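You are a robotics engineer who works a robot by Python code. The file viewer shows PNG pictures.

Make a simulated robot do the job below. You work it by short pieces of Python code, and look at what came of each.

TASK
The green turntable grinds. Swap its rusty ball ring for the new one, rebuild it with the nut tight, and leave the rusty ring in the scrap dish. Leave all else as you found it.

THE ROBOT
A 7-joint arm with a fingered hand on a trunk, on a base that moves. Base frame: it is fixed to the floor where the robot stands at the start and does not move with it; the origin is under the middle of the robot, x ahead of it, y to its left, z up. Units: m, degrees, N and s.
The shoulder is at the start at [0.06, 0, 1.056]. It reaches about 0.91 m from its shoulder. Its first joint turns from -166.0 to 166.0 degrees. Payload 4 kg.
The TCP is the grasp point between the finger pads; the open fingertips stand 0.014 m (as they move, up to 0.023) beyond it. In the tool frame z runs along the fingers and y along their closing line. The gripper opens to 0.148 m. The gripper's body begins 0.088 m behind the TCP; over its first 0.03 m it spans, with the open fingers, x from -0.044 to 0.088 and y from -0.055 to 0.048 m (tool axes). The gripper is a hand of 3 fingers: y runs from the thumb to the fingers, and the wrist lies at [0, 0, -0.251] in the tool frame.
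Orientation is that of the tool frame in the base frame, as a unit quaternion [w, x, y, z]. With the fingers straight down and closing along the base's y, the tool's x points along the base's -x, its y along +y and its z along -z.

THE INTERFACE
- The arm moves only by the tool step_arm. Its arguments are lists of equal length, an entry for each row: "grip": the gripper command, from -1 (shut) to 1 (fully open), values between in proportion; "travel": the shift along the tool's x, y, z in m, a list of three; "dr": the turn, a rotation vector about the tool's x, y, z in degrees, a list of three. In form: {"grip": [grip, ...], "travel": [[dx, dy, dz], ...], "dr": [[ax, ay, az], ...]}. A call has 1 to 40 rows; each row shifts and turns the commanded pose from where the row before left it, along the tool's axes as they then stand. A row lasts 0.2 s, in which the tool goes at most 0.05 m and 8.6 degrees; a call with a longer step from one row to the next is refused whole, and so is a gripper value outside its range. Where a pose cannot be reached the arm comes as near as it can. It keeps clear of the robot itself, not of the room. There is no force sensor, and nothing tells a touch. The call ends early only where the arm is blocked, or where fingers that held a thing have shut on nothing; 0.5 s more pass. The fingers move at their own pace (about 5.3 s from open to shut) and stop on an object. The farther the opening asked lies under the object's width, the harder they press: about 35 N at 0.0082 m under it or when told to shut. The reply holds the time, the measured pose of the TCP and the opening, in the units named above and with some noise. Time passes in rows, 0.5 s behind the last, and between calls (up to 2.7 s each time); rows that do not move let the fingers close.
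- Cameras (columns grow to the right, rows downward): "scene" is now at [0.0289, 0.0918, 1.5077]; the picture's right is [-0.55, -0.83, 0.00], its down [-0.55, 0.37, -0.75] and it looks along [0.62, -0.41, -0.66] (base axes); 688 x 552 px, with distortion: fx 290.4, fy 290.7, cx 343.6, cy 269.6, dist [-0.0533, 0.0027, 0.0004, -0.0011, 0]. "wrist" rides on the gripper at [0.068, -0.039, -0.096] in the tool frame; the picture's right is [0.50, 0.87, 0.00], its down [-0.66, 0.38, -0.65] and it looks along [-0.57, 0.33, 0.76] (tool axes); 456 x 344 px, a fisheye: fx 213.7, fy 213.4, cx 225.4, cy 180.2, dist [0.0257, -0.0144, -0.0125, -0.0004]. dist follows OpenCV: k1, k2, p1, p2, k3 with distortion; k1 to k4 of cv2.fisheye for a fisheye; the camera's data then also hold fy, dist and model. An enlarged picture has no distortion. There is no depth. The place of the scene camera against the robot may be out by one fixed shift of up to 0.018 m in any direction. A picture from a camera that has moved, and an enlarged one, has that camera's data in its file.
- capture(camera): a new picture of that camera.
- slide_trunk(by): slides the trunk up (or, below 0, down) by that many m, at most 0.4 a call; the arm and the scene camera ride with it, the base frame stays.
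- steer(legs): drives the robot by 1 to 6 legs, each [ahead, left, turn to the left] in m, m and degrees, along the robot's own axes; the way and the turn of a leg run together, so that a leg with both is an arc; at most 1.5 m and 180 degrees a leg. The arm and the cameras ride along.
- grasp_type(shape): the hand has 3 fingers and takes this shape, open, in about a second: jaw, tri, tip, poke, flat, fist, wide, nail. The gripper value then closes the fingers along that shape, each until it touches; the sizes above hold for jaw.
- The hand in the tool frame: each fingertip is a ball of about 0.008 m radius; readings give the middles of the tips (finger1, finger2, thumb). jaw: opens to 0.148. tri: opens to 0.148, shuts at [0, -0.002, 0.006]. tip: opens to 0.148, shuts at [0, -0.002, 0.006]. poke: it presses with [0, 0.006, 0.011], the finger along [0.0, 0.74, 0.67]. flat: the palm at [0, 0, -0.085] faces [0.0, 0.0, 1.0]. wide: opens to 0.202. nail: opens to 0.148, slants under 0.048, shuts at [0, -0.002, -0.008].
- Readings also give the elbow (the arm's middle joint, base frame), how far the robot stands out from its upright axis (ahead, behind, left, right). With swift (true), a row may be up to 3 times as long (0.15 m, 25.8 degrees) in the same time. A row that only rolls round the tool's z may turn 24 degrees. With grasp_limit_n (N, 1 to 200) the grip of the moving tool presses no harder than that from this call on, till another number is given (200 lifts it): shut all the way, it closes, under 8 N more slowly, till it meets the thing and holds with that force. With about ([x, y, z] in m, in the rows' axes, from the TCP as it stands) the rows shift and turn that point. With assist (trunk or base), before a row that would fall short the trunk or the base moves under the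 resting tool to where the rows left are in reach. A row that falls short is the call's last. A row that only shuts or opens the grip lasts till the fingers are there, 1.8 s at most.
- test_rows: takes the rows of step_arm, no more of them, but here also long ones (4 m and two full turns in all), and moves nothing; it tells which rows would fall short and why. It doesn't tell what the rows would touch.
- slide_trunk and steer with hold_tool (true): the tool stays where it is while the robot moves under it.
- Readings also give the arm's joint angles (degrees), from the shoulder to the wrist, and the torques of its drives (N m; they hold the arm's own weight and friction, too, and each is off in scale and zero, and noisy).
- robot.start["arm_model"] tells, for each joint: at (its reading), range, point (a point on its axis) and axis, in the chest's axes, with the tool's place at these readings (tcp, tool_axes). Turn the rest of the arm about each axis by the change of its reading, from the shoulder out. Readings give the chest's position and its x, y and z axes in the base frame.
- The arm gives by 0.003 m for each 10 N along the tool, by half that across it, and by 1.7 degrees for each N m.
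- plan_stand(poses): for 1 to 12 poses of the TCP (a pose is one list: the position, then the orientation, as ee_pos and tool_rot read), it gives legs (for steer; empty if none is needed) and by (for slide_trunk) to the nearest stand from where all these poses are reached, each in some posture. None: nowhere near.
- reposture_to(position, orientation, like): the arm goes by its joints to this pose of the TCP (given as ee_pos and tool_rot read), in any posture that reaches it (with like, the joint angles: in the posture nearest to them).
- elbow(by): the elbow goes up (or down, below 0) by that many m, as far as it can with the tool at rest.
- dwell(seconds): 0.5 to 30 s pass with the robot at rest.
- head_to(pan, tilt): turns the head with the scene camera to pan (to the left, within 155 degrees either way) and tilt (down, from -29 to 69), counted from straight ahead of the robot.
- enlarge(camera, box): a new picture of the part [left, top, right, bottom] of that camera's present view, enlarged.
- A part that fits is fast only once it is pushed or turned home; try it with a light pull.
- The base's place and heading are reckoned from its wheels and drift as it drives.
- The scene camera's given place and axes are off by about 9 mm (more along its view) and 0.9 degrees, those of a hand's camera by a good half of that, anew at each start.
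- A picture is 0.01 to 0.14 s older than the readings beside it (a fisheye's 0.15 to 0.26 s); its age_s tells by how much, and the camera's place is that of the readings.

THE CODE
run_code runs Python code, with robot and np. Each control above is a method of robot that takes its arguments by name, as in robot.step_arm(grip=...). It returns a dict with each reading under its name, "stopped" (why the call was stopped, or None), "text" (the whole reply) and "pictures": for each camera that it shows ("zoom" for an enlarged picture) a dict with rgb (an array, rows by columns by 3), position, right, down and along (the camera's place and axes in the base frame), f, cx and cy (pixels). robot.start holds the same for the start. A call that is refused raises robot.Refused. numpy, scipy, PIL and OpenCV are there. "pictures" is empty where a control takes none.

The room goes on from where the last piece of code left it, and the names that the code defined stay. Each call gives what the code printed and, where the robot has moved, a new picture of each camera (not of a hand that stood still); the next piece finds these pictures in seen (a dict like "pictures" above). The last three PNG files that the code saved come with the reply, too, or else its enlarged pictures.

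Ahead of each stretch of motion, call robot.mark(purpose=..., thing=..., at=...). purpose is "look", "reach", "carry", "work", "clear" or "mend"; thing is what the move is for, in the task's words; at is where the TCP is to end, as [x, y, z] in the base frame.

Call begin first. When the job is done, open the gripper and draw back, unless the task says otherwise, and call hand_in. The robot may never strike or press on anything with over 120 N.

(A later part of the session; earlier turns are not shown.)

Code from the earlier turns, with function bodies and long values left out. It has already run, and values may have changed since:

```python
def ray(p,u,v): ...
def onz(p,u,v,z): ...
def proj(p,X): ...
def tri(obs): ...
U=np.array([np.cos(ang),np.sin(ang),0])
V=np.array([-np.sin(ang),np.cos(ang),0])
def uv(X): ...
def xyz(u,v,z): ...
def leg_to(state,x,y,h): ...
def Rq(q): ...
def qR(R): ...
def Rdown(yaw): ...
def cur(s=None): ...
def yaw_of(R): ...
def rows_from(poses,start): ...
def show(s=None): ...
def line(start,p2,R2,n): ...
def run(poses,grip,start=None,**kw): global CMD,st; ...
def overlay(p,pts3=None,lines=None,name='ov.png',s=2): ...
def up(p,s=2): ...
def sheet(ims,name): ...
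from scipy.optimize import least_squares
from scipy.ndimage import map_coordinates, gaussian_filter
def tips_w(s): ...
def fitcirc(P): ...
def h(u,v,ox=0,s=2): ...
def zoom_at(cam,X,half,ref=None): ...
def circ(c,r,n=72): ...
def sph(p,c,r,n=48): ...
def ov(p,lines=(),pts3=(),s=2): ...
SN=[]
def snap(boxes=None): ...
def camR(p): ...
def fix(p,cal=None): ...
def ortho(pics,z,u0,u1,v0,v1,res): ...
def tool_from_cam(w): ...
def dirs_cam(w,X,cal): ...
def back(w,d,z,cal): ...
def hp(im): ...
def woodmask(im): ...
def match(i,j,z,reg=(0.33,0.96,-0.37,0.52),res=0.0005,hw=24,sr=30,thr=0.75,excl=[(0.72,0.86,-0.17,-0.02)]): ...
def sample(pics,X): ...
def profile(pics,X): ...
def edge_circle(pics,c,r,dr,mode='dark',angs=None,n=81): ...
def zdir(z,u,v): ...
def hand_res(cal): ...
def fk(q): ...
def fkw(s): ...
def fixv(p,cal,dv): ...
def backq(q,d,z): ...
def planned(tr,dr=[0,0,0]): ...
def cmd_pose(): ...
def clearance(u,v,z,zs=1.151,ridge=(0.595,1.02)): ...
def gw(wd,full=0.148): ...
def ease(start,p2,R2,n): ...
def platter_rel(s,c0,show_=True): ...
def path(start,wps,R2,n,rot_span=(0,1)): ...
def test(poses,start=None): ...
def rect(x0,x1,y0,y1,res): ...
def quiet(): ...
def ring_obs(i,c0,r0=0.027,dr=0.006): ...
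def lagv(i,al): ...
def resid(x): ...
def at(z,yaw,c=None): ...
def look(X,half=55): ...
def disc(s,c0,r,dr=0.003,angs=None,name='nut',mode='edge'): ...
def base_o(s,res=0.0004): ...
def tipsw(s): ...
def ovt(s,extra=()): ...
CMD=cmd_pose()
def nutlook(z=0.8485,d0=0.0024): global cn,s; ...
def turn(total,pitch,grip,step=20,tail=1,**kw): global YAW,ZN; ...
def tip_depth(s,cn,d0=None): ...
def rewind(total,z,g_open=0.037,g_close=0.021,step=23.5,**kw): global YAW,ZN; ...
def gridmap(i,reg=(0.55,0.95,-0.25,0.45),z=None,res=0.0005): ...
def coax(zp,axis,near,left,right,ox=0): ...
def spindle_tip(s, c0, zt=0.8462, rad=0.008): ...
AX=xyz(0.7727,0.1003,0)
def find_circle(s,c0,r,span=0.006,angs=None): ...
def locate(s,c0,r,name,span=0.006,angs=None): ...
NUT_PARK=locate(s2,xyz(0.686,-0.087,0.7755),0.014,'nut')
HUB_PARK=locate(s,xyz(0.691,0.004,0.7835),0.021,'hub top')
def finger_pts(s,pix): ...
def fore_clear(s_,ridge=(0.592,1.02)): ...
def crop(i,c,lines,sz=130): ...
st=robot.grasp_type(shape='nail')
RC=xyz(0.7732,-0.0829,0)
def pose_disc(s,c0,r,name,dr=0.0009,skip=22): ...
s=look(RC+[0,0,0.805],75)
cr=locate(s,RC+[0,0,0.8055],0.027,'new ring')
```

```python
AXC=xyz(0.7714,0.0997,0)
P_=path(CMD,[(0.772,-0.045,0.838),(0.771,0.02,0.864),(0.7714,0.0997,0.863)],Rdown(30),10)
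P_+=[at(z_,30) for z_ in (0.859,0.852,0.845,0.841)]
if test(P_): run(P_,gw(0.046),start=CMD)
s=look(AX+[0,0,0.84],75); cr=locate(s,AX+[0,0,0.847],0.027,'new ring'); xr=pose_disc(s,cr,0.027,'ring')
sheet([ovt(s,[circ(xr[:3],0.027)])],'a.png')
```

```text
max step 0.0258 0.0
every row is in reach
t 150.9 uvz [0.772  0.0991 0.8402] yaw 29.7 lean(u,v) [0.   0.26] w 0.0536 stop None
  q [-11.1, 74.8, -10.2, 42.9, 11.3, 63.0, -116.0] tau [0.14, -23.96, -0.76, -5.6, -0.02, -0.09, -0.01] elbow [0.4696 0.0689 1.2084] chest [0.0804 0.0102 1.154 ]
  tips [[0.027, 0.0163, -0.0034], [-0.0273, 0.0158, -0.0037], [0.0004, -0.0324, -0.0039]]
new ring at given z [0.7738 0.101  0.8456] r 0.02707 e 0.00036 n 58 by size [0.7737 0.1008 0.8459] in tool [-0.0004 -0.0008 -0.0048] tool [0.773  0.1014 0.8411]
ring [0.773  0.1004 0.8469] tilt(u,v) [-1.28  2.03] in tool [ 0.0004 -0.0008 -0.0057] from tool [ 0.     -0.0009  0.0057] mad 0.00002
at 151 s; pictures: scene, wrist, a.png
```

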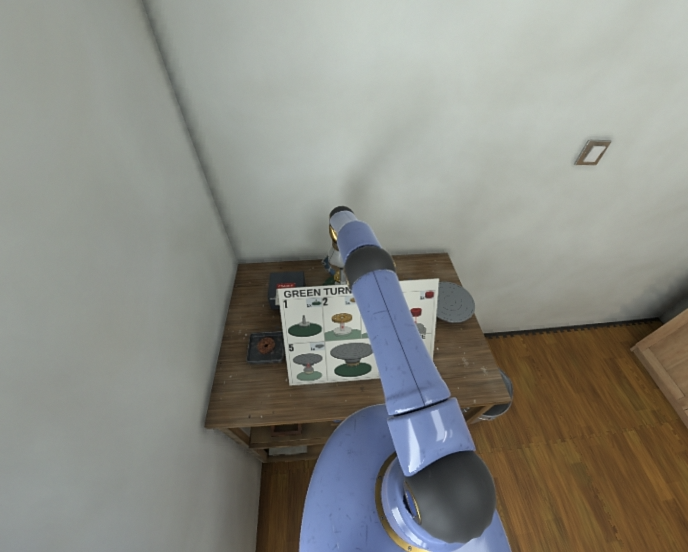

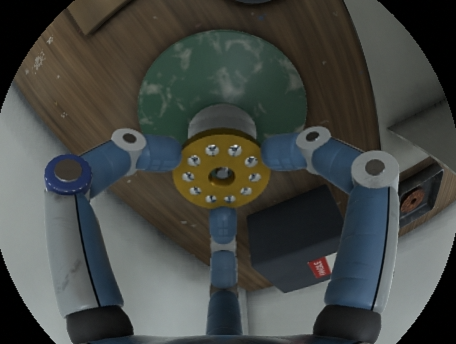

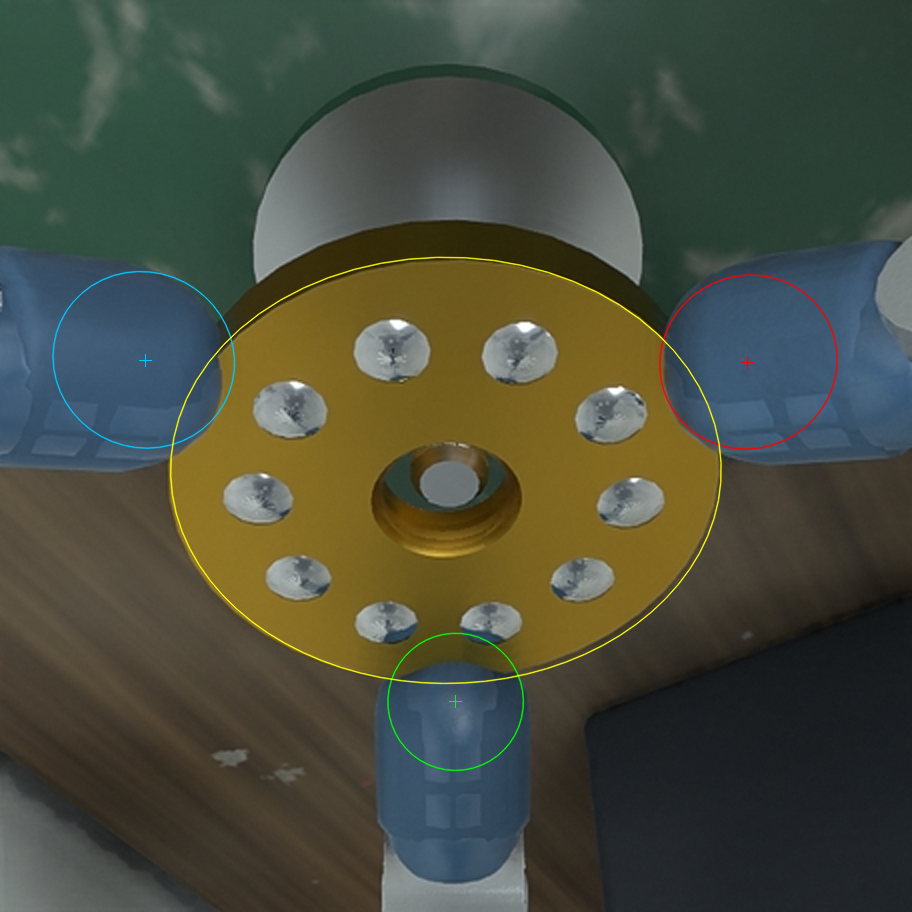

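```python
run([at(z_,30) for z_ in (0.837,0.832,0.826,0.819,0.812,0.807,0.804,0.8025,0.8025)],gw(0.046),start=CMD)
s=look(AX+[0,0,0.815],75); cr=locate(s,AX+[0,0,0.809],0.027,'new ring'); xr=pose_disc(s,cr,0.027,'ring')
sheet([ovt(s,[circ(xr[:3],0.027)])],'a.png')
```

```text
t 152.9 uvz [0.7696 0.0996 0.8043] yaw 29.7 lean(u,v) [0.1  0.31] w 0.0534 stop None
  q [-10.7, 79.3, -9.6, 40.4, 11.1, 60.8, -115.7] tau [-0.02, -21.35, -0.35, -4.36, 0.0, 0.28, 0.03] elbow [0.4702 0.0723 1.1816] chest [0.0801 0.0101 1.154 ]
  tips [[0.0268, 0.0163, -0.0046], [-0.0273, 0.0158, -0.0037], [0.0003, -0.0337, -0.0033]]
new ring at given z [0.7733 0.1013 0.809 ] r 0.02722 e 0.00005 n 44 by size [0.773  0.1008 0.8097] in tool [-0.0003 -0.0012 -0.0064] tool [0.7722 0.1017 0.8033]
ring [0.7729 0.1007 0.8099] tilt(u,v) [0.02 0.33] in tool [-0.0002 -0.0012 -0.0066] from tool [ 0.0007 -0.001   0.0066] mad 0.00002
at 153 s; pictures: scene, wrist, a.png
```

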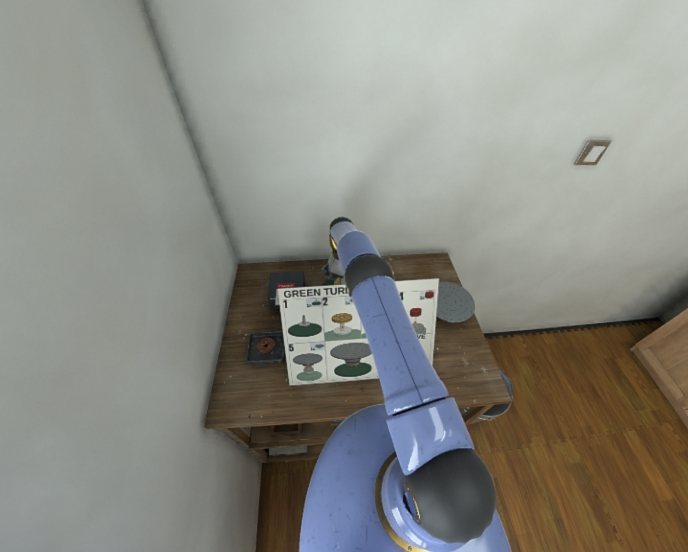

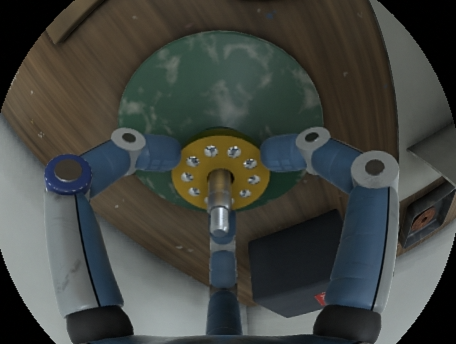

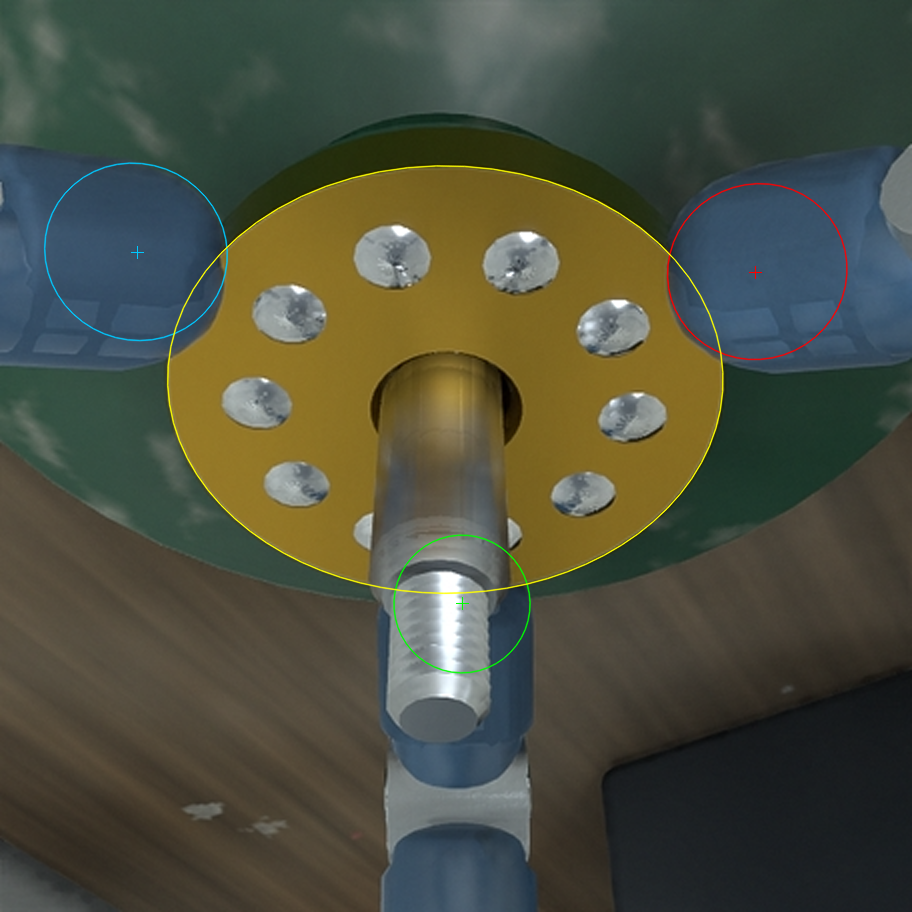

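```python
robot.mark(purpose="clear",thing="new ball ring",at=at(0.865,0)[0].tolist())
run([at(0.8035,30)]+[at(z_,30) for z_ in (0.8035,0.812,0.83,0.85,0.863)],[gw(0.058)]+[gw(0.066)]*5,start=CMD)
s=look(AX+[0,0,0.82],65); im1=up(s['z']); cr=locate(s,AX+[0,0,0.811],0.027,'new ring')
assert cr[2]<0.825
HC=xyz(0.6913,0.003,0)
robot.mark(purpose="reach",thing="hub of the green turntable",at=(HC+[0,0,0.765]).tolist())
P_=path(CMD,[(0.74,0.06,0.868),(0.70,0.013,0.835),(0.6913,0.003,0.790)],Rdown(30),9); P_+=[P_[-1]]*2
if test(P_): run(P_,gw(0.066),start=CMD)
s=look(HC+[0,0,0.78],75); ch=locate(s,HUB_PARK,0.021,'hub top')
sheet([im1,ovt(s,[circ(ch,0.021)])],'a.png')
```

```text
t 155.3 uvz [0.7712 0.0995 0.8648] yaw 29.7 lean(u,v) [0.16 0.2 ] w 0.066 stop None
  q [-12.0, 71.7, -12.2, 44.9, 13.1, 64.3, -116.8] tau [0.27, -22.7, -0.98, -5.35, -0.03, 0.07, 0.02] elbow [0.464  0.0732 1.2226] chest [0.0801 0.0104 1.1494]
  tips [[0.035, 0.0199, 0.002], [-0.0355, 0.0211, 0.0033], [-0.0004, -0.0412, 0.0023]]
new ring at given z [0.773  0.0992 0.8153] r 0.02694 e 0.00004 n 56 by size [0.7731 0.0994 0.815 ] in tool [-0.0001 -0.0006  0.0496] tool [0.7726 0.0996 0.8646]
max step 0.024 0.0
every row is in reach
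t 157.6 uvz [0.6902 0.0033 0.7886] yaw 29.7 lean(u,v) [0.   0.26] w 0.066 stop None
  q [-5.0, 64.4, -10.3, 76.8, 14.9, 40.1, -130.1] tau [-0.27, -21.68, -0.99, -3.85, 0.01, -0.06, 0.02] elbow [0.4579 0.0324 1.2667] chest [0.0801 0.0104 1.1498]
  tips [[0.035, 0.0199, 0.002], [-0.0355, 0.0211, 0.0033], [-0.0004, -0.0412, 0.0023]]
hub top at given z [0.6933 0.0048 0.7834] r 0.02118 e 0.00006 n 51 by size [0.6929 0.0042 0.7843] in tool [ 0.0004 -0.001   0.0046] tool [0.6928 0.0053 0.7889]
at 158 s; pictures: scene, wrist, a.png
```

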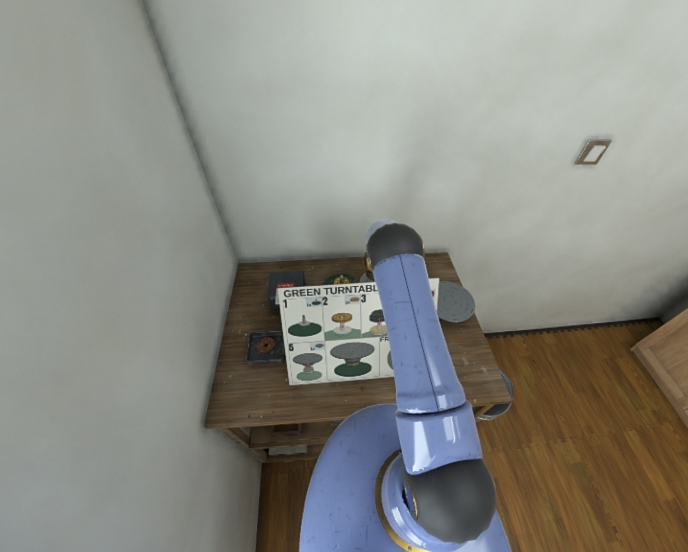

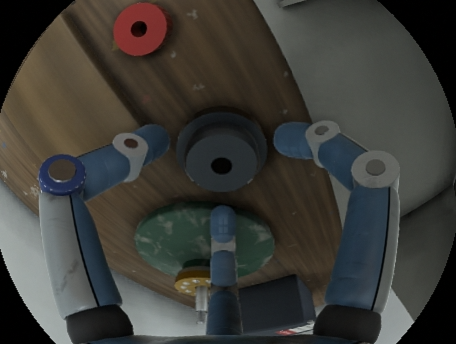

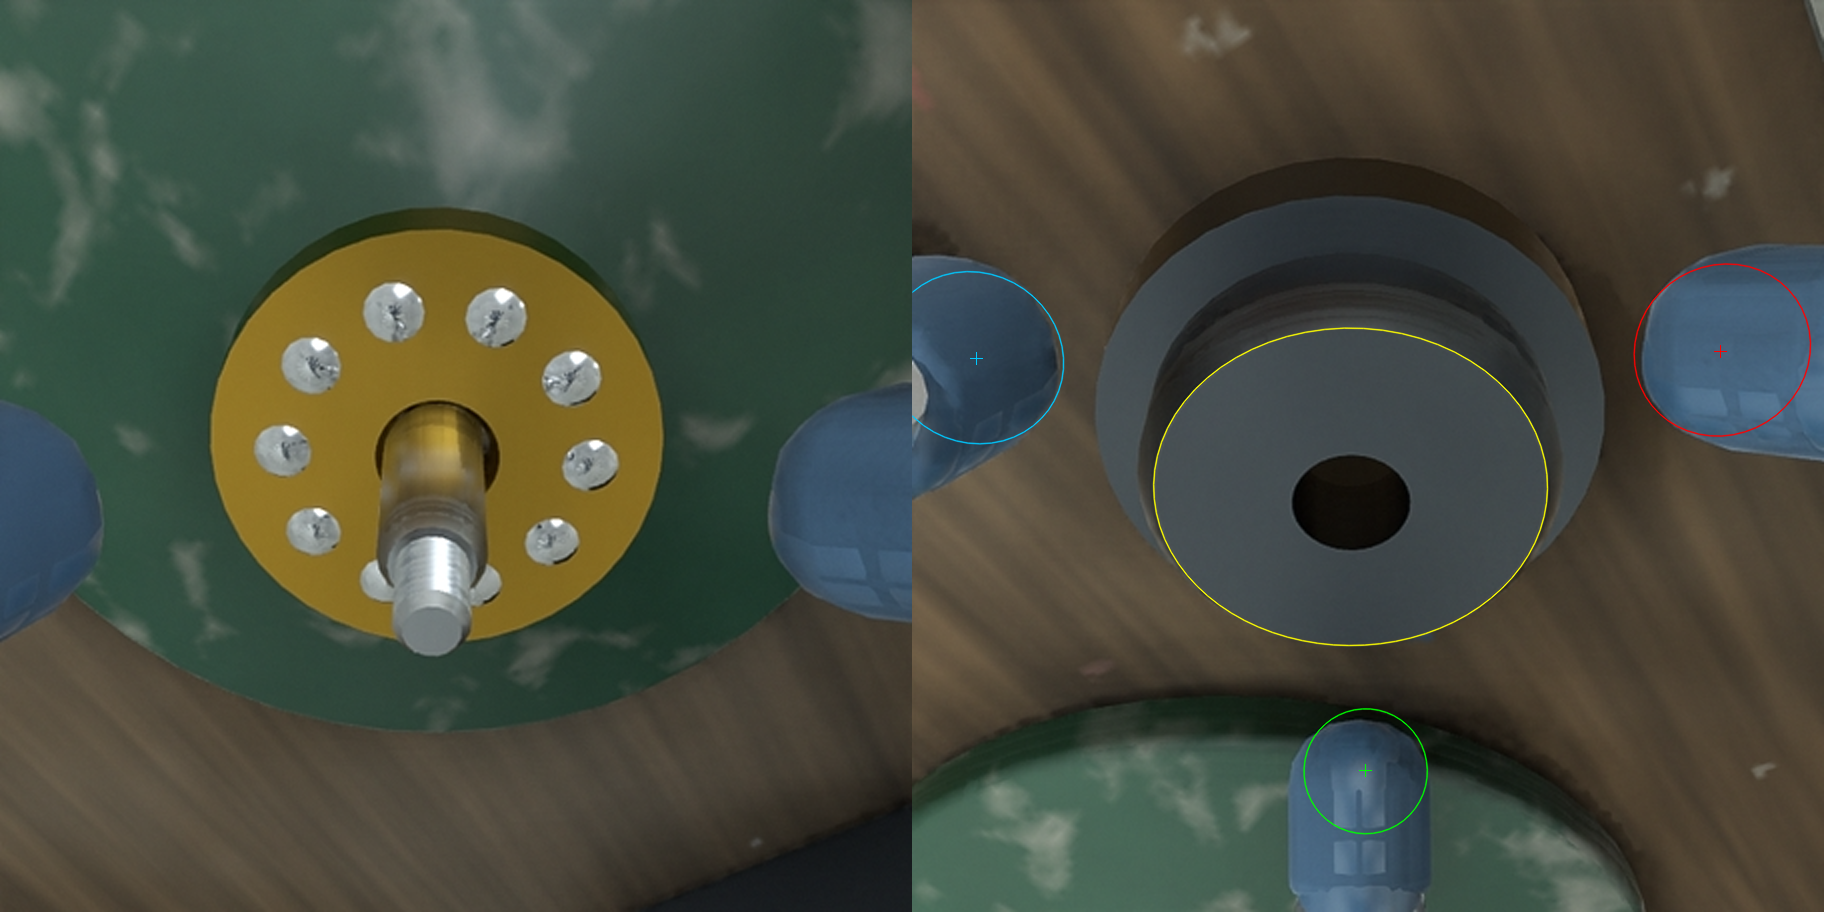

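```python
HC=xyz(0.6914,0.002,0)
P_=[at(z_,y_,HC) for z_,y_ in ((0.7897,35),(0.789,43),(0.788,51),(0.786,59),(0.783,67),(0.778,73),(0.773,74),(0.7698,74))]
if test(P_): run(P_,[gw(0.066)]*5+[gw(0.063)]*3,start=CMD)
s=look(HC+[0,0,0.775],75); ch=locate(s,HUB_PARK,0.021,'hub top'); im1=ovt(s,[circ(ch,0.021)])
assert st['joint torques'][1]<-14
run([at(z_,74,HC) for z_ in (0.768,0.7665,0.7652,0.7652,0.7652)],[gw(0.0595),gw(0.056),gw(0.050),gw(0.050),gw(0.050)],start=CMD,grasp_limit_n=9)
s=look(HC+[0,0,0.775],75); ch=locate(s,HUB_PARK,0.021,'hub top'); xh=pose_disc(s,ch,0.021,'hub',skip=0)
sheet([im1,ovt(s,[circ(ch,0.021)])],'a.png'); print(fore_clear(st))
```

```text
max step 0.005 8.0
every row is in reach
t 159.5 uvz [0.6922 0.003  0.7701] yaw 73.9 lean(u,v) [-0.23 -0.26] w 0.0628 stop None
  q [4.2, 66.6, 4.8, 75.2, -7.4, 38.7, -159.9] tau [0.22, -19.79, 0.73, -3.79, 0.03, -0.08, -0.05] elbow [ 0.4625 -0.0075  1.2505] chest [0.08   0.0104 1.1496]
  tips [[0.0335, 0.0198, 0.0011], [-0.0336, 0.0196, 0.001], [0.0003, -0.0387, 0.0011]]
hub top at given z [0.6917 0.0037 0.7834] r 0.02082 e 0.00006 n 48 by size [0.6915 0.0043 0.7827] in tool [-0.0001 -0.0002 -0.0119] tool [0.6913 0.0042 0.7708]
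t 160.5 uvz [0.6918 0.0021 0.7671] yaw 73.8 lean(u,v) [-0.07 -0.25] w 0.0587 stop None
  q [4.2, 66.9, 4.8, 75.2, -7.4, 38.3, -159.8] tau [-0.05, -17.73, 0.38, -2.84, -0.09, 0.15, -0.05] elbow [ 0.4644 -0.0087  1.2489] chest [0.0798 0.0103 1.1496]
  tips [[0.0292, 0.017, -0.0014], [-0.0302, 0.0171, -0.0011], [0.0001, -0.0342, -0.0014]]
hub top at given z [0.6921 0.0022 0.7846] r 0.02088 e 0.00007 n 47 by size [0.692  0.0026 0.7842] in tool [-0.     -0.0004 -0.0166] tool [0.6916 0.0026 0.7675]
hub [0.692  0.0024 0.7845] tilt(u,v) [-0.49  0.35] in tool [ 0.0002 -0.0005 -0.017 ] from tool [ 0.0004 -0.0003  0.017 ] mad 0.00003
[np.float64(0.069), np.float64(0.076)]
at 161 s; pictures: scene, wrist, a.png
```

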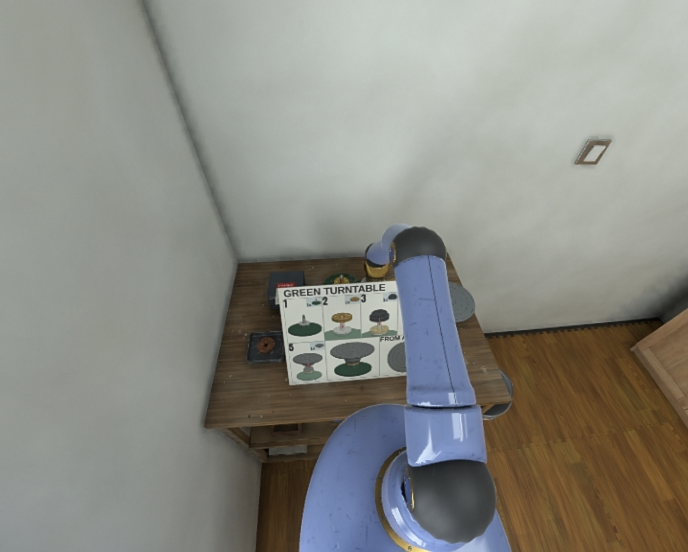

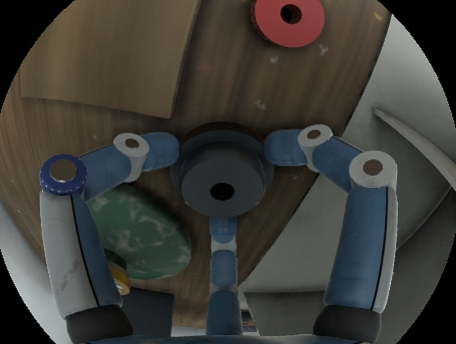

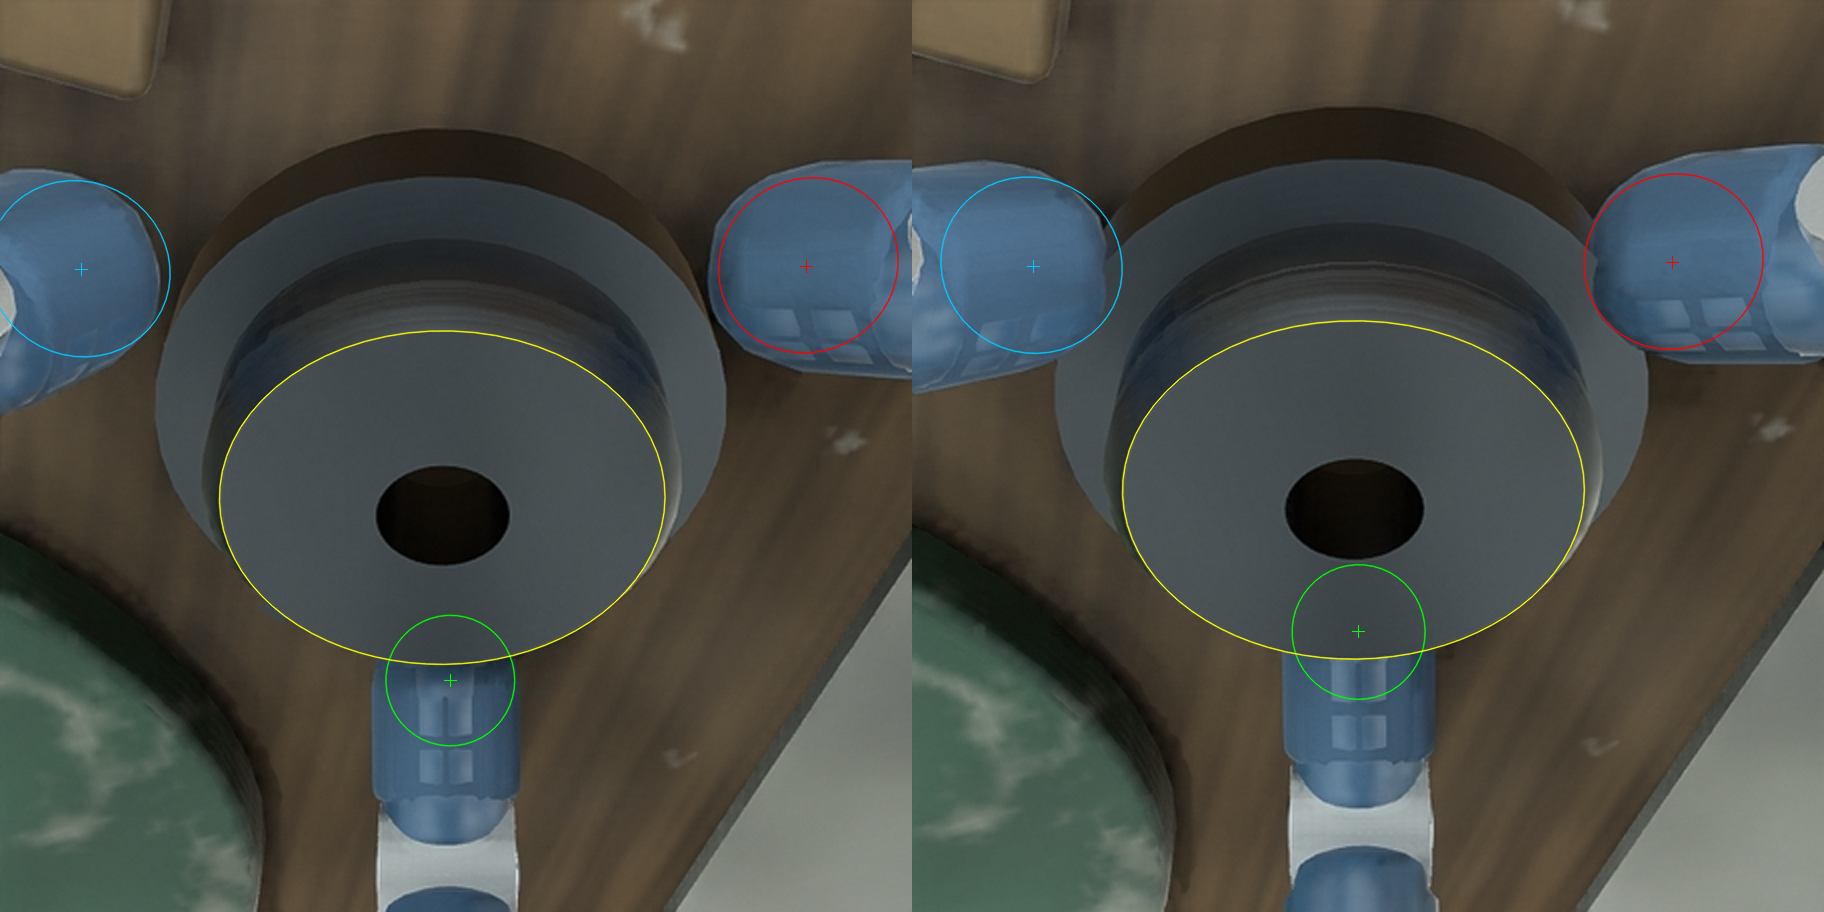

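```python
robot.mark(purpose="carry",thing="hub of the green turntable",at=at(0.817,0)[0].tolist())
run([at(z_,74,HC) for z_ in (0.768,0.774,0.782)],gw(0.050),start=CMD)
s=look(HC+[0,0,0.79],75); ch=locate(s,HC+[0,0,0.799],0.021,'hub top'); xh=pose_disc(s,ch,0.021,'hub',skip=0)
assert ch[2]-tool_from_cam(s['w'])[0][2]>0.0148 and st['grip_width']>0.055
AXC=xyz(0.7712,0.099,0)
P_=path(CMD,[(0.698,0.012,0.825),(0.73,0.052,0.864),(0.7712,0.099,0.863)],Rdown(74),10); P_+=[at(0.859,74),at(0.857,74),at(0.857,74),at(0.857,74)]
if test(P_): run(P_,gw(0.050),start=CMD)
s=look(AX+[0,0,0.85],80); ch=locate(s,AX+[0,0,0.874],0.021,'hub top'); xh=pose_disc(s,ch,0.021,'hub',skip=0)
cr=disc(s,xyz(0.7729,0.1007,0.8097),0.027,0.002,angs=np.arange(284-70,284+71,4),name='ring below')
sheet([ovt(s,[circ(xh[:3],0.021),circ(cr,0.027)])],'a.png')
```

```text
t 161.5 uvz [0.6922 0.0019 0.7827] yaw 73.8 lean(u,v) [-0.06 -0.41] w 0.0587 stop None
  q [4.4, 64.9, 5.0, 76.1, -7.6, 39.4, -159.7] tau [0.22, -21.3, 0.83, -4.61, 0.01, 0.07, 0.0] elbow [ 0.4608 -0.0061  1.2644] chest [0.0802 0.0104 1.1495]
  tips [[0.0297, 0.0172, -0.0011], [-0.0289, 0.0173, -0.0008], [0.0001, -0.0342, -0.0014]]
hub top at given z [0.6931 0.0039 0.7978] r 0.02097 e 0.00019 n 52 by size [0.6931 0.004  0.7977] in tool [-0.0003 -0.0001 -0.0163] tool [0.6929 0.0037 0.7814]
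hub [0.6931 0.0034 0.7984] tilt(u,v) [-1.25  0.72] in tool [ 0.0003 -0.0003 -0.017 ] from tool [ 0.0002 -0.0003  0.017 ] mad 0.00004
max step 0.022 0.0
every row is in reach
t 164.4 uvz [0.7713 0.0987 0.8575] yaw 73.8 lean(u,v) [-0.14 -0.33] w 0.0586 stop None
  q [-4.9, 72.4, 7.0, 44.2, -7.7, 63.9, -152.8] tau [-0.04, -24.75, 0.57, -5.51, -0.04, -0.09, -0.02] elbow [0.4711 0.0434 1.2165] chest [0.0802 0.0104 1.1495]
  tips [[0.0291, 0.0174, -0.0007], [-0.0303, 0.0157, -0.0014], [0.0005, -0.0351, -0.0007]]
hub top at given z [0.7709 0.1004 0.8728] r 0.02096 e 0.00014 n 46 by size [0.7709 0.1005 0.8726] in tool [-0.0004 -0.0004 -0.0163] tool [0.7704 0.1002 0.8564]
hub [0.7711 0.0997 0.8736] tilt(u,v) [-0.92  0.93] in tool [ 0.0003 -0.0008 -0.0173] from tool [ 0.0007 -0.0005  0.0173] mad 0.00006
ring below at given z [0.7714 0.1006 0.8097] r 0.02702 e 0.00005 n 35 by size [0.7715 0.1005 0.8098] in tool [-0.0008 -0.0009  0.0465] tool [0.7704 0.1002 0.8564]
at 164 s; pictures: scene, wrist, a.png
```

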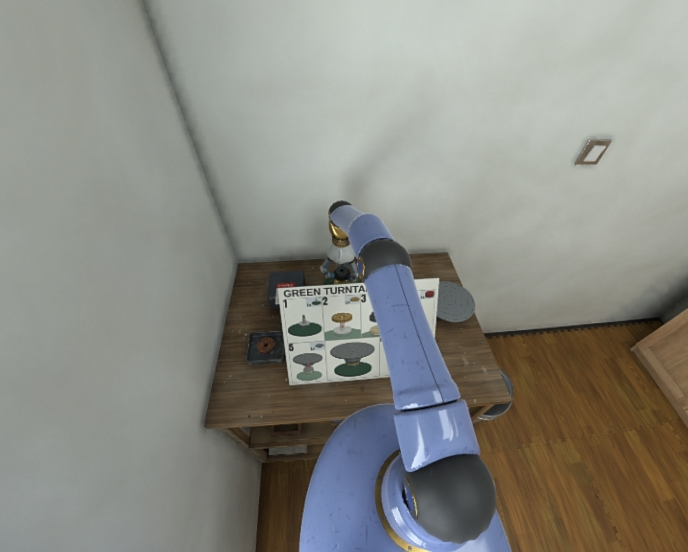

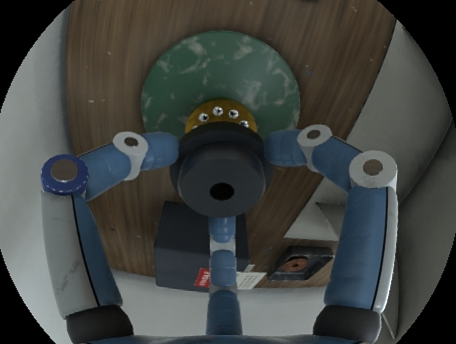

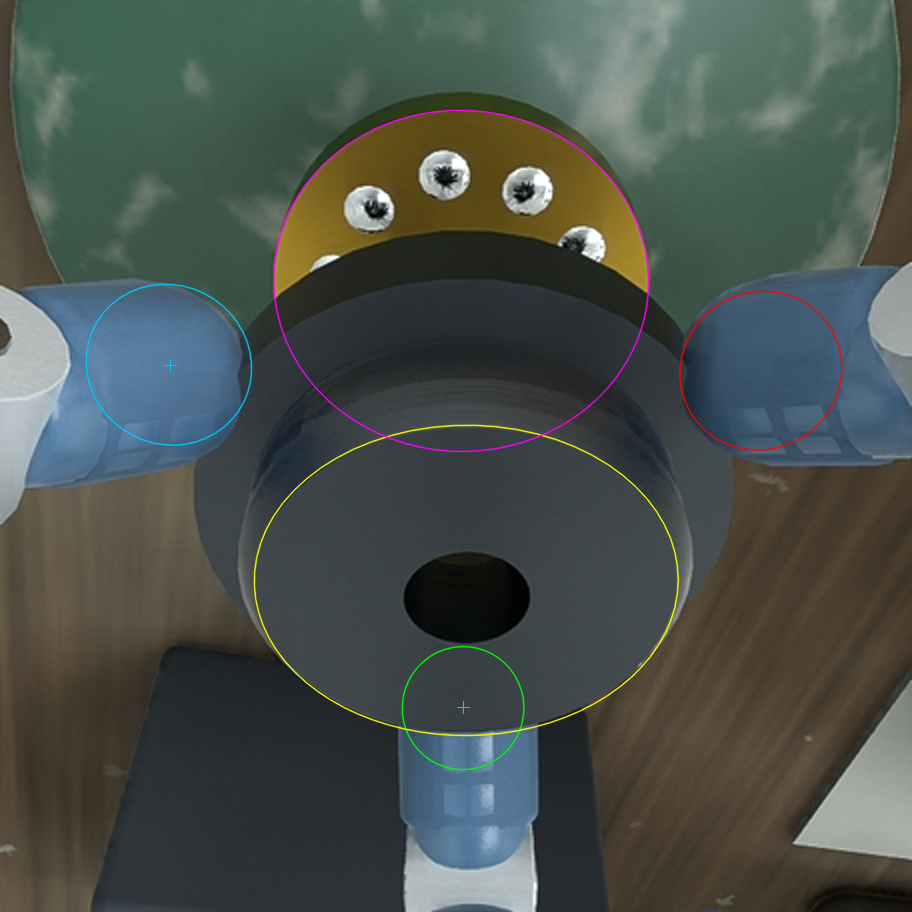

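```python
AXC=xyz(0.7719,0.0994,0)
run([at(z_,74) for z_ in (0.854,0.848,0.842,0.838,0.834,0.831)],gw(0.050),start=CMD)
if st['joint torques'][1]<-22:
    run([at(z_,74) for z_ in (0.827,0.822,0.818,0.816,0.815,0.815)],gw(0.050),start=CMD)
s=look(AX+[0,0,0.825],80); ch=locate(s,AX+[0,0,CMD[0][2]+0.018],0.021,'hub top'); xh=pose_disc(s,ch,0.021,'hub',skip=0); ct=spindle_tip(s,AX,rad=0.004)
sheet([ovt(s,[circ(xh[:3],0.021),circ(ct,0.003)])],'a.png')
```

```text
t 166.1 uvz [0.7716 0.1002 0.8319] yaw 73.8 lean(u,v) [-0.14 -0.33] w 0.0584 stop None
  q [-5.1, 75.6, 7.1, 42.4, -8.0, 62.5, -152.7] tau [-0.36, -23.88, 0.82, -5.9, -0.01, 0.02, 0.04] elbow [0.4721 0.0455 1.1974] chest [0.0803 0.0104 1.1495]
  tips [[0.0291, 0.0174, -0.0007], [-0.0284, 0.0166, -0.0012], [-0.0002, -0.034, -0.0014]]
t 167.3 uvz [0.7716 0.1001 0.8154] yaw 73.8 lean(u,v) [-0.23 -0.26] w 0.0584 stop None
  q [-5.1, 77.7, 7.1, 40.7, -8.1, 62.1, -152.8] tau [-0.11, -22.36, 0.97, -4.96, 0.1, 0.0, -0.02] elbow [0.4738 0.0506 1.1847] chest [0.08   0.0103 1.1496]
  tips [[0.0291, 0.0174, -0.0007], [-0.0303, 0.0162, -0.0013], [0.0002, -0.0351, -0.0007]]
hub top at given z [0.7734 0.1008 0.833 ] r 0.02107 e 0.00009 n 48 by size [0.7735 0.1005 0.8332] in tool [-0.0001 -0.0005 -0.0169] tool [0.7729 0.1006 0.8164]
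hub [0.7735 0.1002 0.8336] tilt(u,v) [-0.5   0.39] in tool [ 0.0002 -0.0007 -0.0173] from tool [ 0.0006 -0.0004  0.0173] mad 0.00005
spindle [0.7735 0.0998 0.8462] from tool [ 0.0005 -0.0007  0.0298] tool [0.7729 0.1006 0.8164]
at 167 s; pictures: scene, wrist, a.png
```

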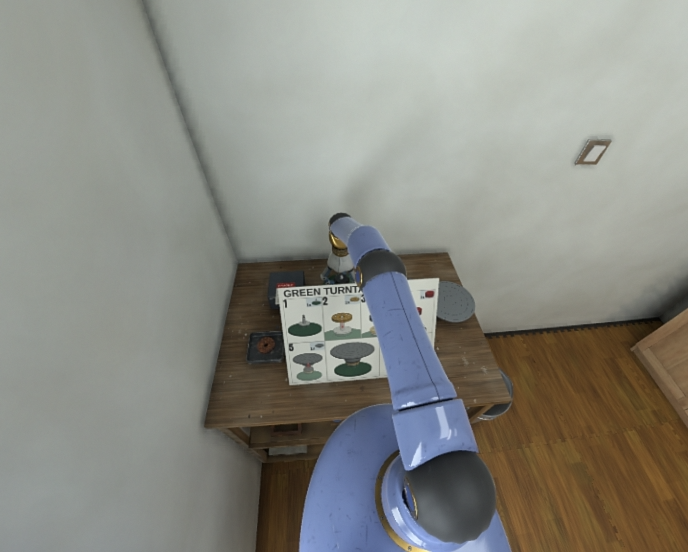

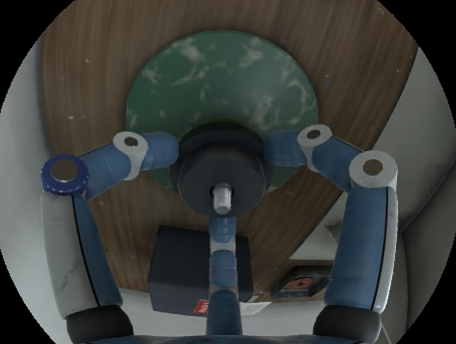

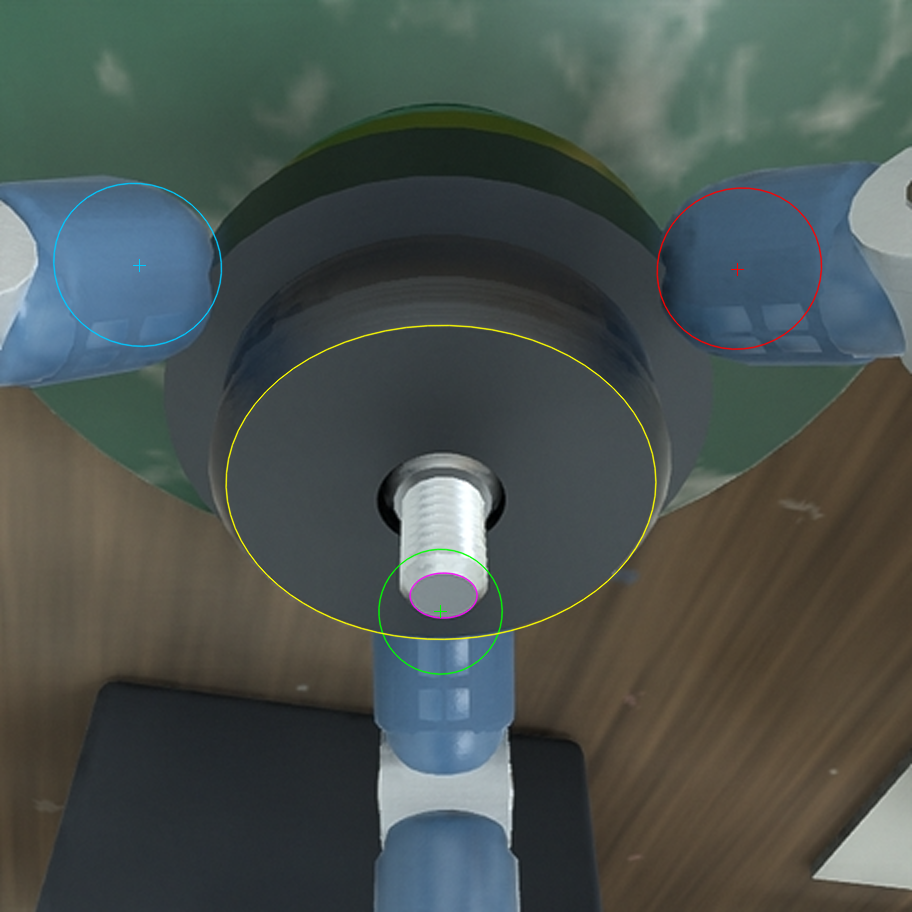

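```python
robot.mark(purpose="clear",thing="hub of the green turntable",at=at(0.87,0)[0].tolist())
st=robot.grasp_type(shape='tri'); show()
s=look(AX+[0,0,0.825],80); ch=locate(s,AX+[0,0,0.8332],0.021,'hub top'); ct=spindle_tip(s,AX,rad=0.004)
NC=xyz(0.6845,-0.0858,0)
robot.mark(purpose="reach",thing="nut",at=(NC+[0,0,0.776]).tolist())
P_=path(CMD,[(0.771,0.098,0.862),(0.755,0.05,0.876),(0.712,-0.04,0.862),(0.688,-0.08,0.825),(0.6845,-0.0858,0.797)],Rdown(30),20); P_+=[P_[-1]]*2
if test(P_): run(P_,list(np.linspace(gw(0.143),gw(0.044),19))+[gw(0.044)]*3,start=CMD)
s=look(NC+[0,0,0.775],60); cn=locate(s,NUT_PARK,0.014,'nut')
sheet([ovt(s,[circ(cn,0.014)])],'a.png')
```

```text
t 168.2 uvz [0.771  0.1003 0.814 ] yaw 73.8 lean(u,v) [-0.14 -0.33] w 0.1354 stop None
  q [-5.2, 77.7, 7.1, 40.8, -8.1, 62.0, -152.8] tau [0.03, -23.95, 0.59, -5.18, -0.02, -0.04, -0.01] elbow [0.4738 0.0506 1.1847] chest [0.0802 0.0104 1.1495]
  tips [[0.0668, 0.0394, 0.0071], [-0.0686, 0.0391, 0.0077], [0.0001, -0.0788, 0.0063]]
hub top at given z [0.7734 0.1009 0.832 ] r 0.02106 e 0.00006 n 43 by size [0.7735 0.1007 0.8323] in tool [ 0.0004 -0.0012 -0.0183] tool [0.7725 0.1014 0.8139]
spindle [0.7733 0.0993 0.8462] from tool [ 0.0009 -0.0021  0.0323] tool [0.7725 0.1014 0.8139]
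max step 0.0185 2.8
every row is in reach
t 173.0 uvz [ 0.6845 -0.0851  0.7966] yaw 30.2 lean(u,v) [ 0.15 -0.05] w 0.0443 stop None
  q [9.9, 62.9, -0.8, 77.1, 1.2, 39.8, -130.8] tau [-0.18, -21.49, 0.13, -4.01, -0.02, 0.01, -0.01] elbow [ 0.4501 -0.045   1.2697] chest [0.081  0.0105 1.1518]
  tips [[0.0257, 0.0148, 0.007], [-0.026, 0.015, 0.0054], [-0.0002, -0.0298, 0.0061]]
nut at given z [ 0.6856 -0.0848  0.7766] r 0.01392 e 0.00004 n 57 by size [ 0.6858 -0.0844  0.7759] in tool [-0.0002 -0.0014  0.02  ] tool [ 0.6848 -0.0834  0.7959]
at 173 s; pictures: scene, wrist, a.png
```

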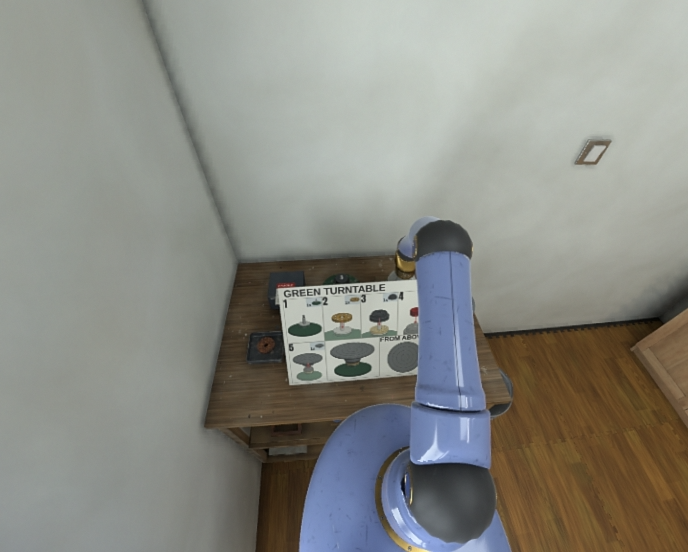

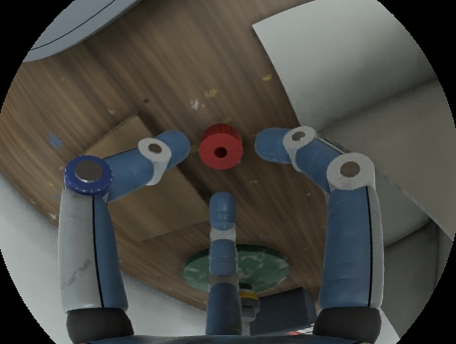

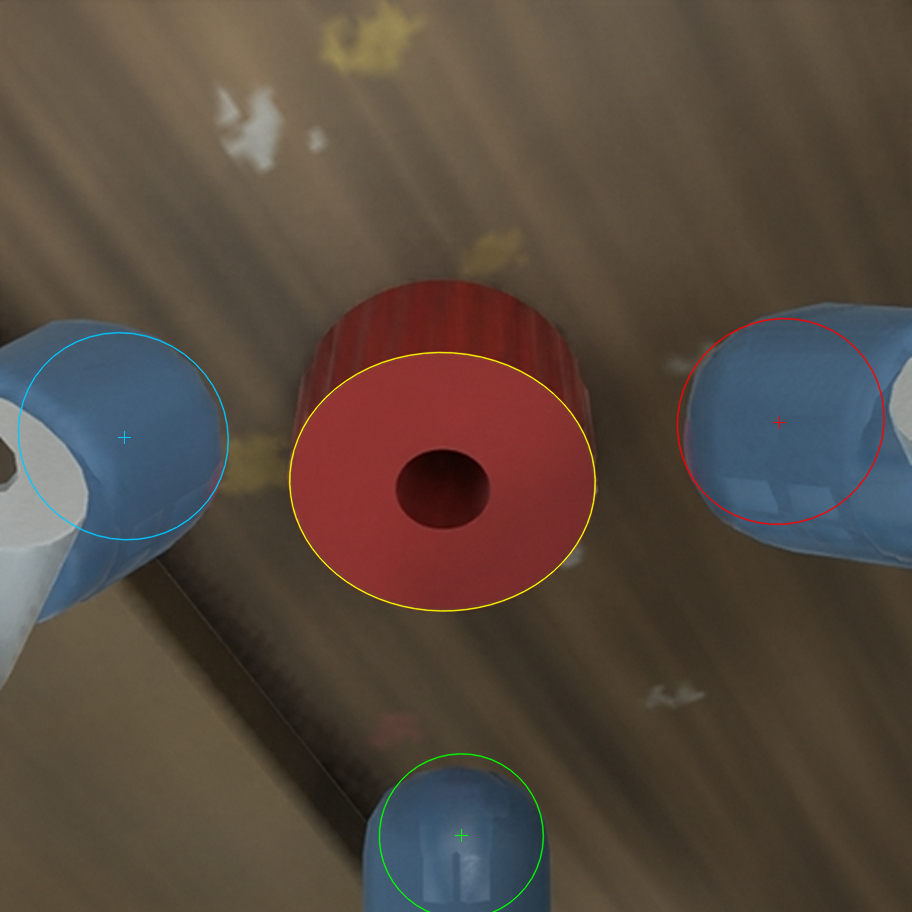

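```python
NC=xyz(0.6851,-0.0866,0)
P_=[at(z_,30,NC) for z_ in (0.792,0.784,0.779,0.777)]; P_+=[P_[-1]]*2
run(P_,[gw(0.044),gw(0.041),gw(0.037),gw(0.037),gw(0.021),gw(0.021)],start=CMD,grasp_limit_n=9)
assert 0.0225<st['grip_width']<0.029
s=look(NC+[0,0,0.775],55); cn=locate(s,cn,0.014,'nut',0.003)
AXC=xyz(0.7724,0.0992,0)
robot.mark(purpose="carry",thing="nut",at=at(0.853,0)[0].tolist())
P_=path(CMD,[(0.688,-0.08,0.82),(0.715,-0.03,0.862),(0.755,0.05,0.876),(0.7724,0.0992,0.871)],Rdown(85),13); P_+=[at(0.867,85)]+[at(0.865,85)]*3
if test(P_): run(P_,gw(0.021),start=CMD)
s=look(AX+[0,0,0.848],60); cn=locate(s,AX+[0,0,0.865],0.014,'nut',0.004); xn=pose_disc(s,cn,0.014,'nut',skip=33)
ch=disc(s,AX+[0,0,0.8332],0.021,0.0015,angs=np.arange(295-80,295+81,4),name='hub top')
chf=disc(s,ch-[0,0,0.013],0.029,0.001,angs=np.arange(295-80,295+81,4),name='hub flange')
sheet([ovt(s,[circ(cn,0.014),circ(ch,0.021),circ(chf,0.029)])],'a.png')
```

```text
t 175.3 uvz [ 0.6844 -0.0869  0.7769] yaw 30.2 lean(u,v) [ 0.15 -0.05] w 0.0273 stop None
  q [10.3, 65.7, -0.6, 75.5, 0.9, 38.6, -130.9] tau [-0.22, -21.22, -0.15, -4.26, 0.03, 0.0, -0.01] elbow [ 0.4565 -0.0432  1.2575] chest [0.081  0.0105 1.1518]
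  tips [[0.0167, 0.0091, 0.0047], [-0.0162, 0.0094, 0.0055], [0.0005, -0.0204, 0.0051]]
nut at given z [ 0.6851 -0.0855  0.7759] r 0.01412 e 0.00006 n 46 by size [ 0.6848 -0.086   0.7767] in tool [ 0.0005 -0.0007 -0.0009] tool [ 0.6849 -0.0851  0.7758]
max step 0.0253 5.4
every row is in reach
t 178.8 uvz [0.7723 0.1007 0.8635] yaw 85.0 lean(u,v) [0.23 0.12] w 0.0272 stop None
  q [-3.4, 72.0, 11.2, 44.3, -11.7, 64.4, -162.5] tau [0.09, -23.98, 0.76, -5.05, 0.0, -0.11, 0.01] elbow [0.4678 0.0394 1.2222] chest [0.081  0.0105 1.1517]
  tips [[0.0167, 0.0091, 0.0047], [-0.0176, 0.0085, 0.0056], [-0.0001, -0.0191, 0.0049]]
nut at given z [0.773  0.1019 0.865 ] r 0.01407 e 0.00008 n 43 by size [0.7731 0.1016 0.8655] in tool [ 0.     -0.0005 -0.0007] tool [0.7726 0.1017 0.8647]
nut [0.7734 0.1012 0.866 ] tilt(u,v) [0.46 0.96] in tool [ 0.0004 -0.0008 -0.0013] from tool [ 0.0008 -0.0004  0.0013] mad 0.00002
hub top at given z [0.7724 0.1011 0.8332] r 0.02111 e 0.00005 n 34 by size [0.7726 0.1007 0.8339] in tool [0.001  0.     0.0309] tool [0.7726 0.1017 0.8647]
hub flange at given z [0.7724 0.1011 0.8209] r 0.02914 e 0.00004 n 37 by size [0.7725 0.1008 0.8215] in tool [0.001  0.0001 0.0432] tool [0.7726 0.1017 0.8647]
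at 179 s; pictures: scene, wrist, a.png
```

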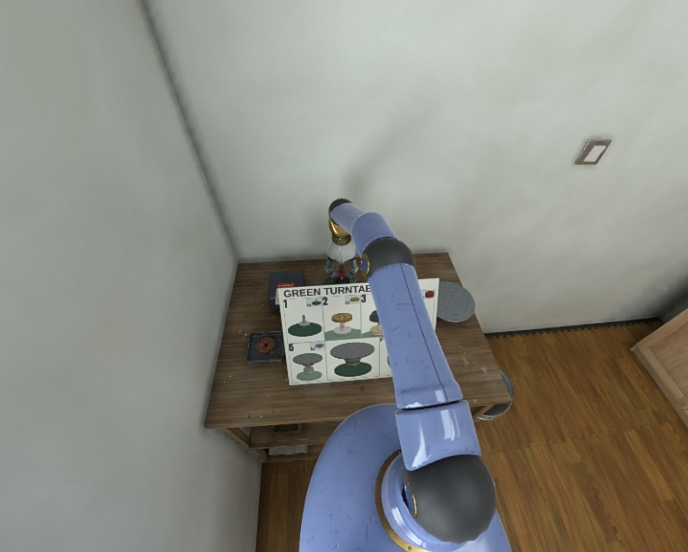

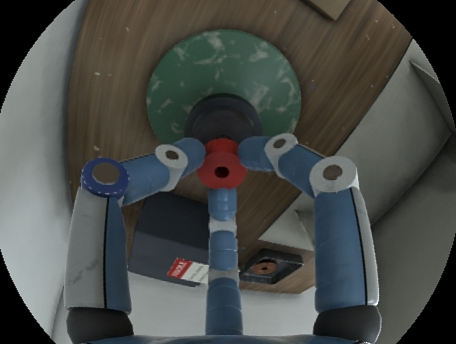

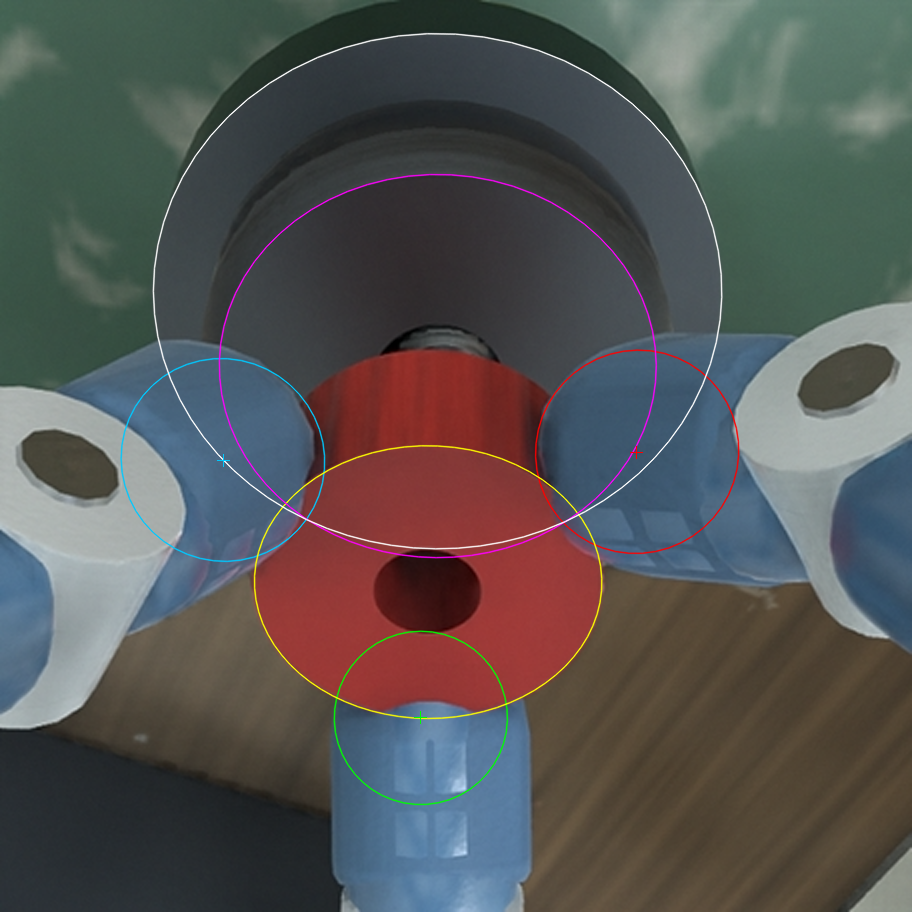

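```python
AXC=xyz(0.7718,0.0986,0)
run([at(z_,85) for z_ in (0.863,0.861,0.859,0.857,0.8555)],gw(0.021),start=CMD)
if st['joint torques'][1]<-22:
    run([at(z_,85) for z_ in (0.8535,0.852,0.852)],gw(0.021),start=CMD)
YAW=85; ZN=CMD[0][2]
nutlook(0.853)
```

```text
t 180.1 uvz [0.7717 0.0976 0.8579] yaw 85.0 lean(u,v) [0.23 0.12] w 0.0272 stop None
  q [-3.2, 72.5, 11.2, 44.5, -11.7, 63.5, -162.6] tau [0.08, -20.25, 0.53, -4.71, -0.25, -0.06, 0.06] elbow [0.469  0.0396 1.218 ] chest [0.0807 0.0106 1.1517]
  tips [[0.0167, 0.0091, 0.0047], [-0.0157, 0.0091, 0.0044], [-0.0001, -0.0191, 0.0049]]
nut at given z [0.7718 0.102  0.853 ] r 0.01501 e 0.00014 n 47 by size [0.774  0.0972 0.8597] in tool [ 0.0019 -0.0016 -0.0033] tool [0.7726 0.0992 0.8563]
tip depth 0.00978 (strength 13.5)
at 180 s; pictures: scene, wrist, a.png
```

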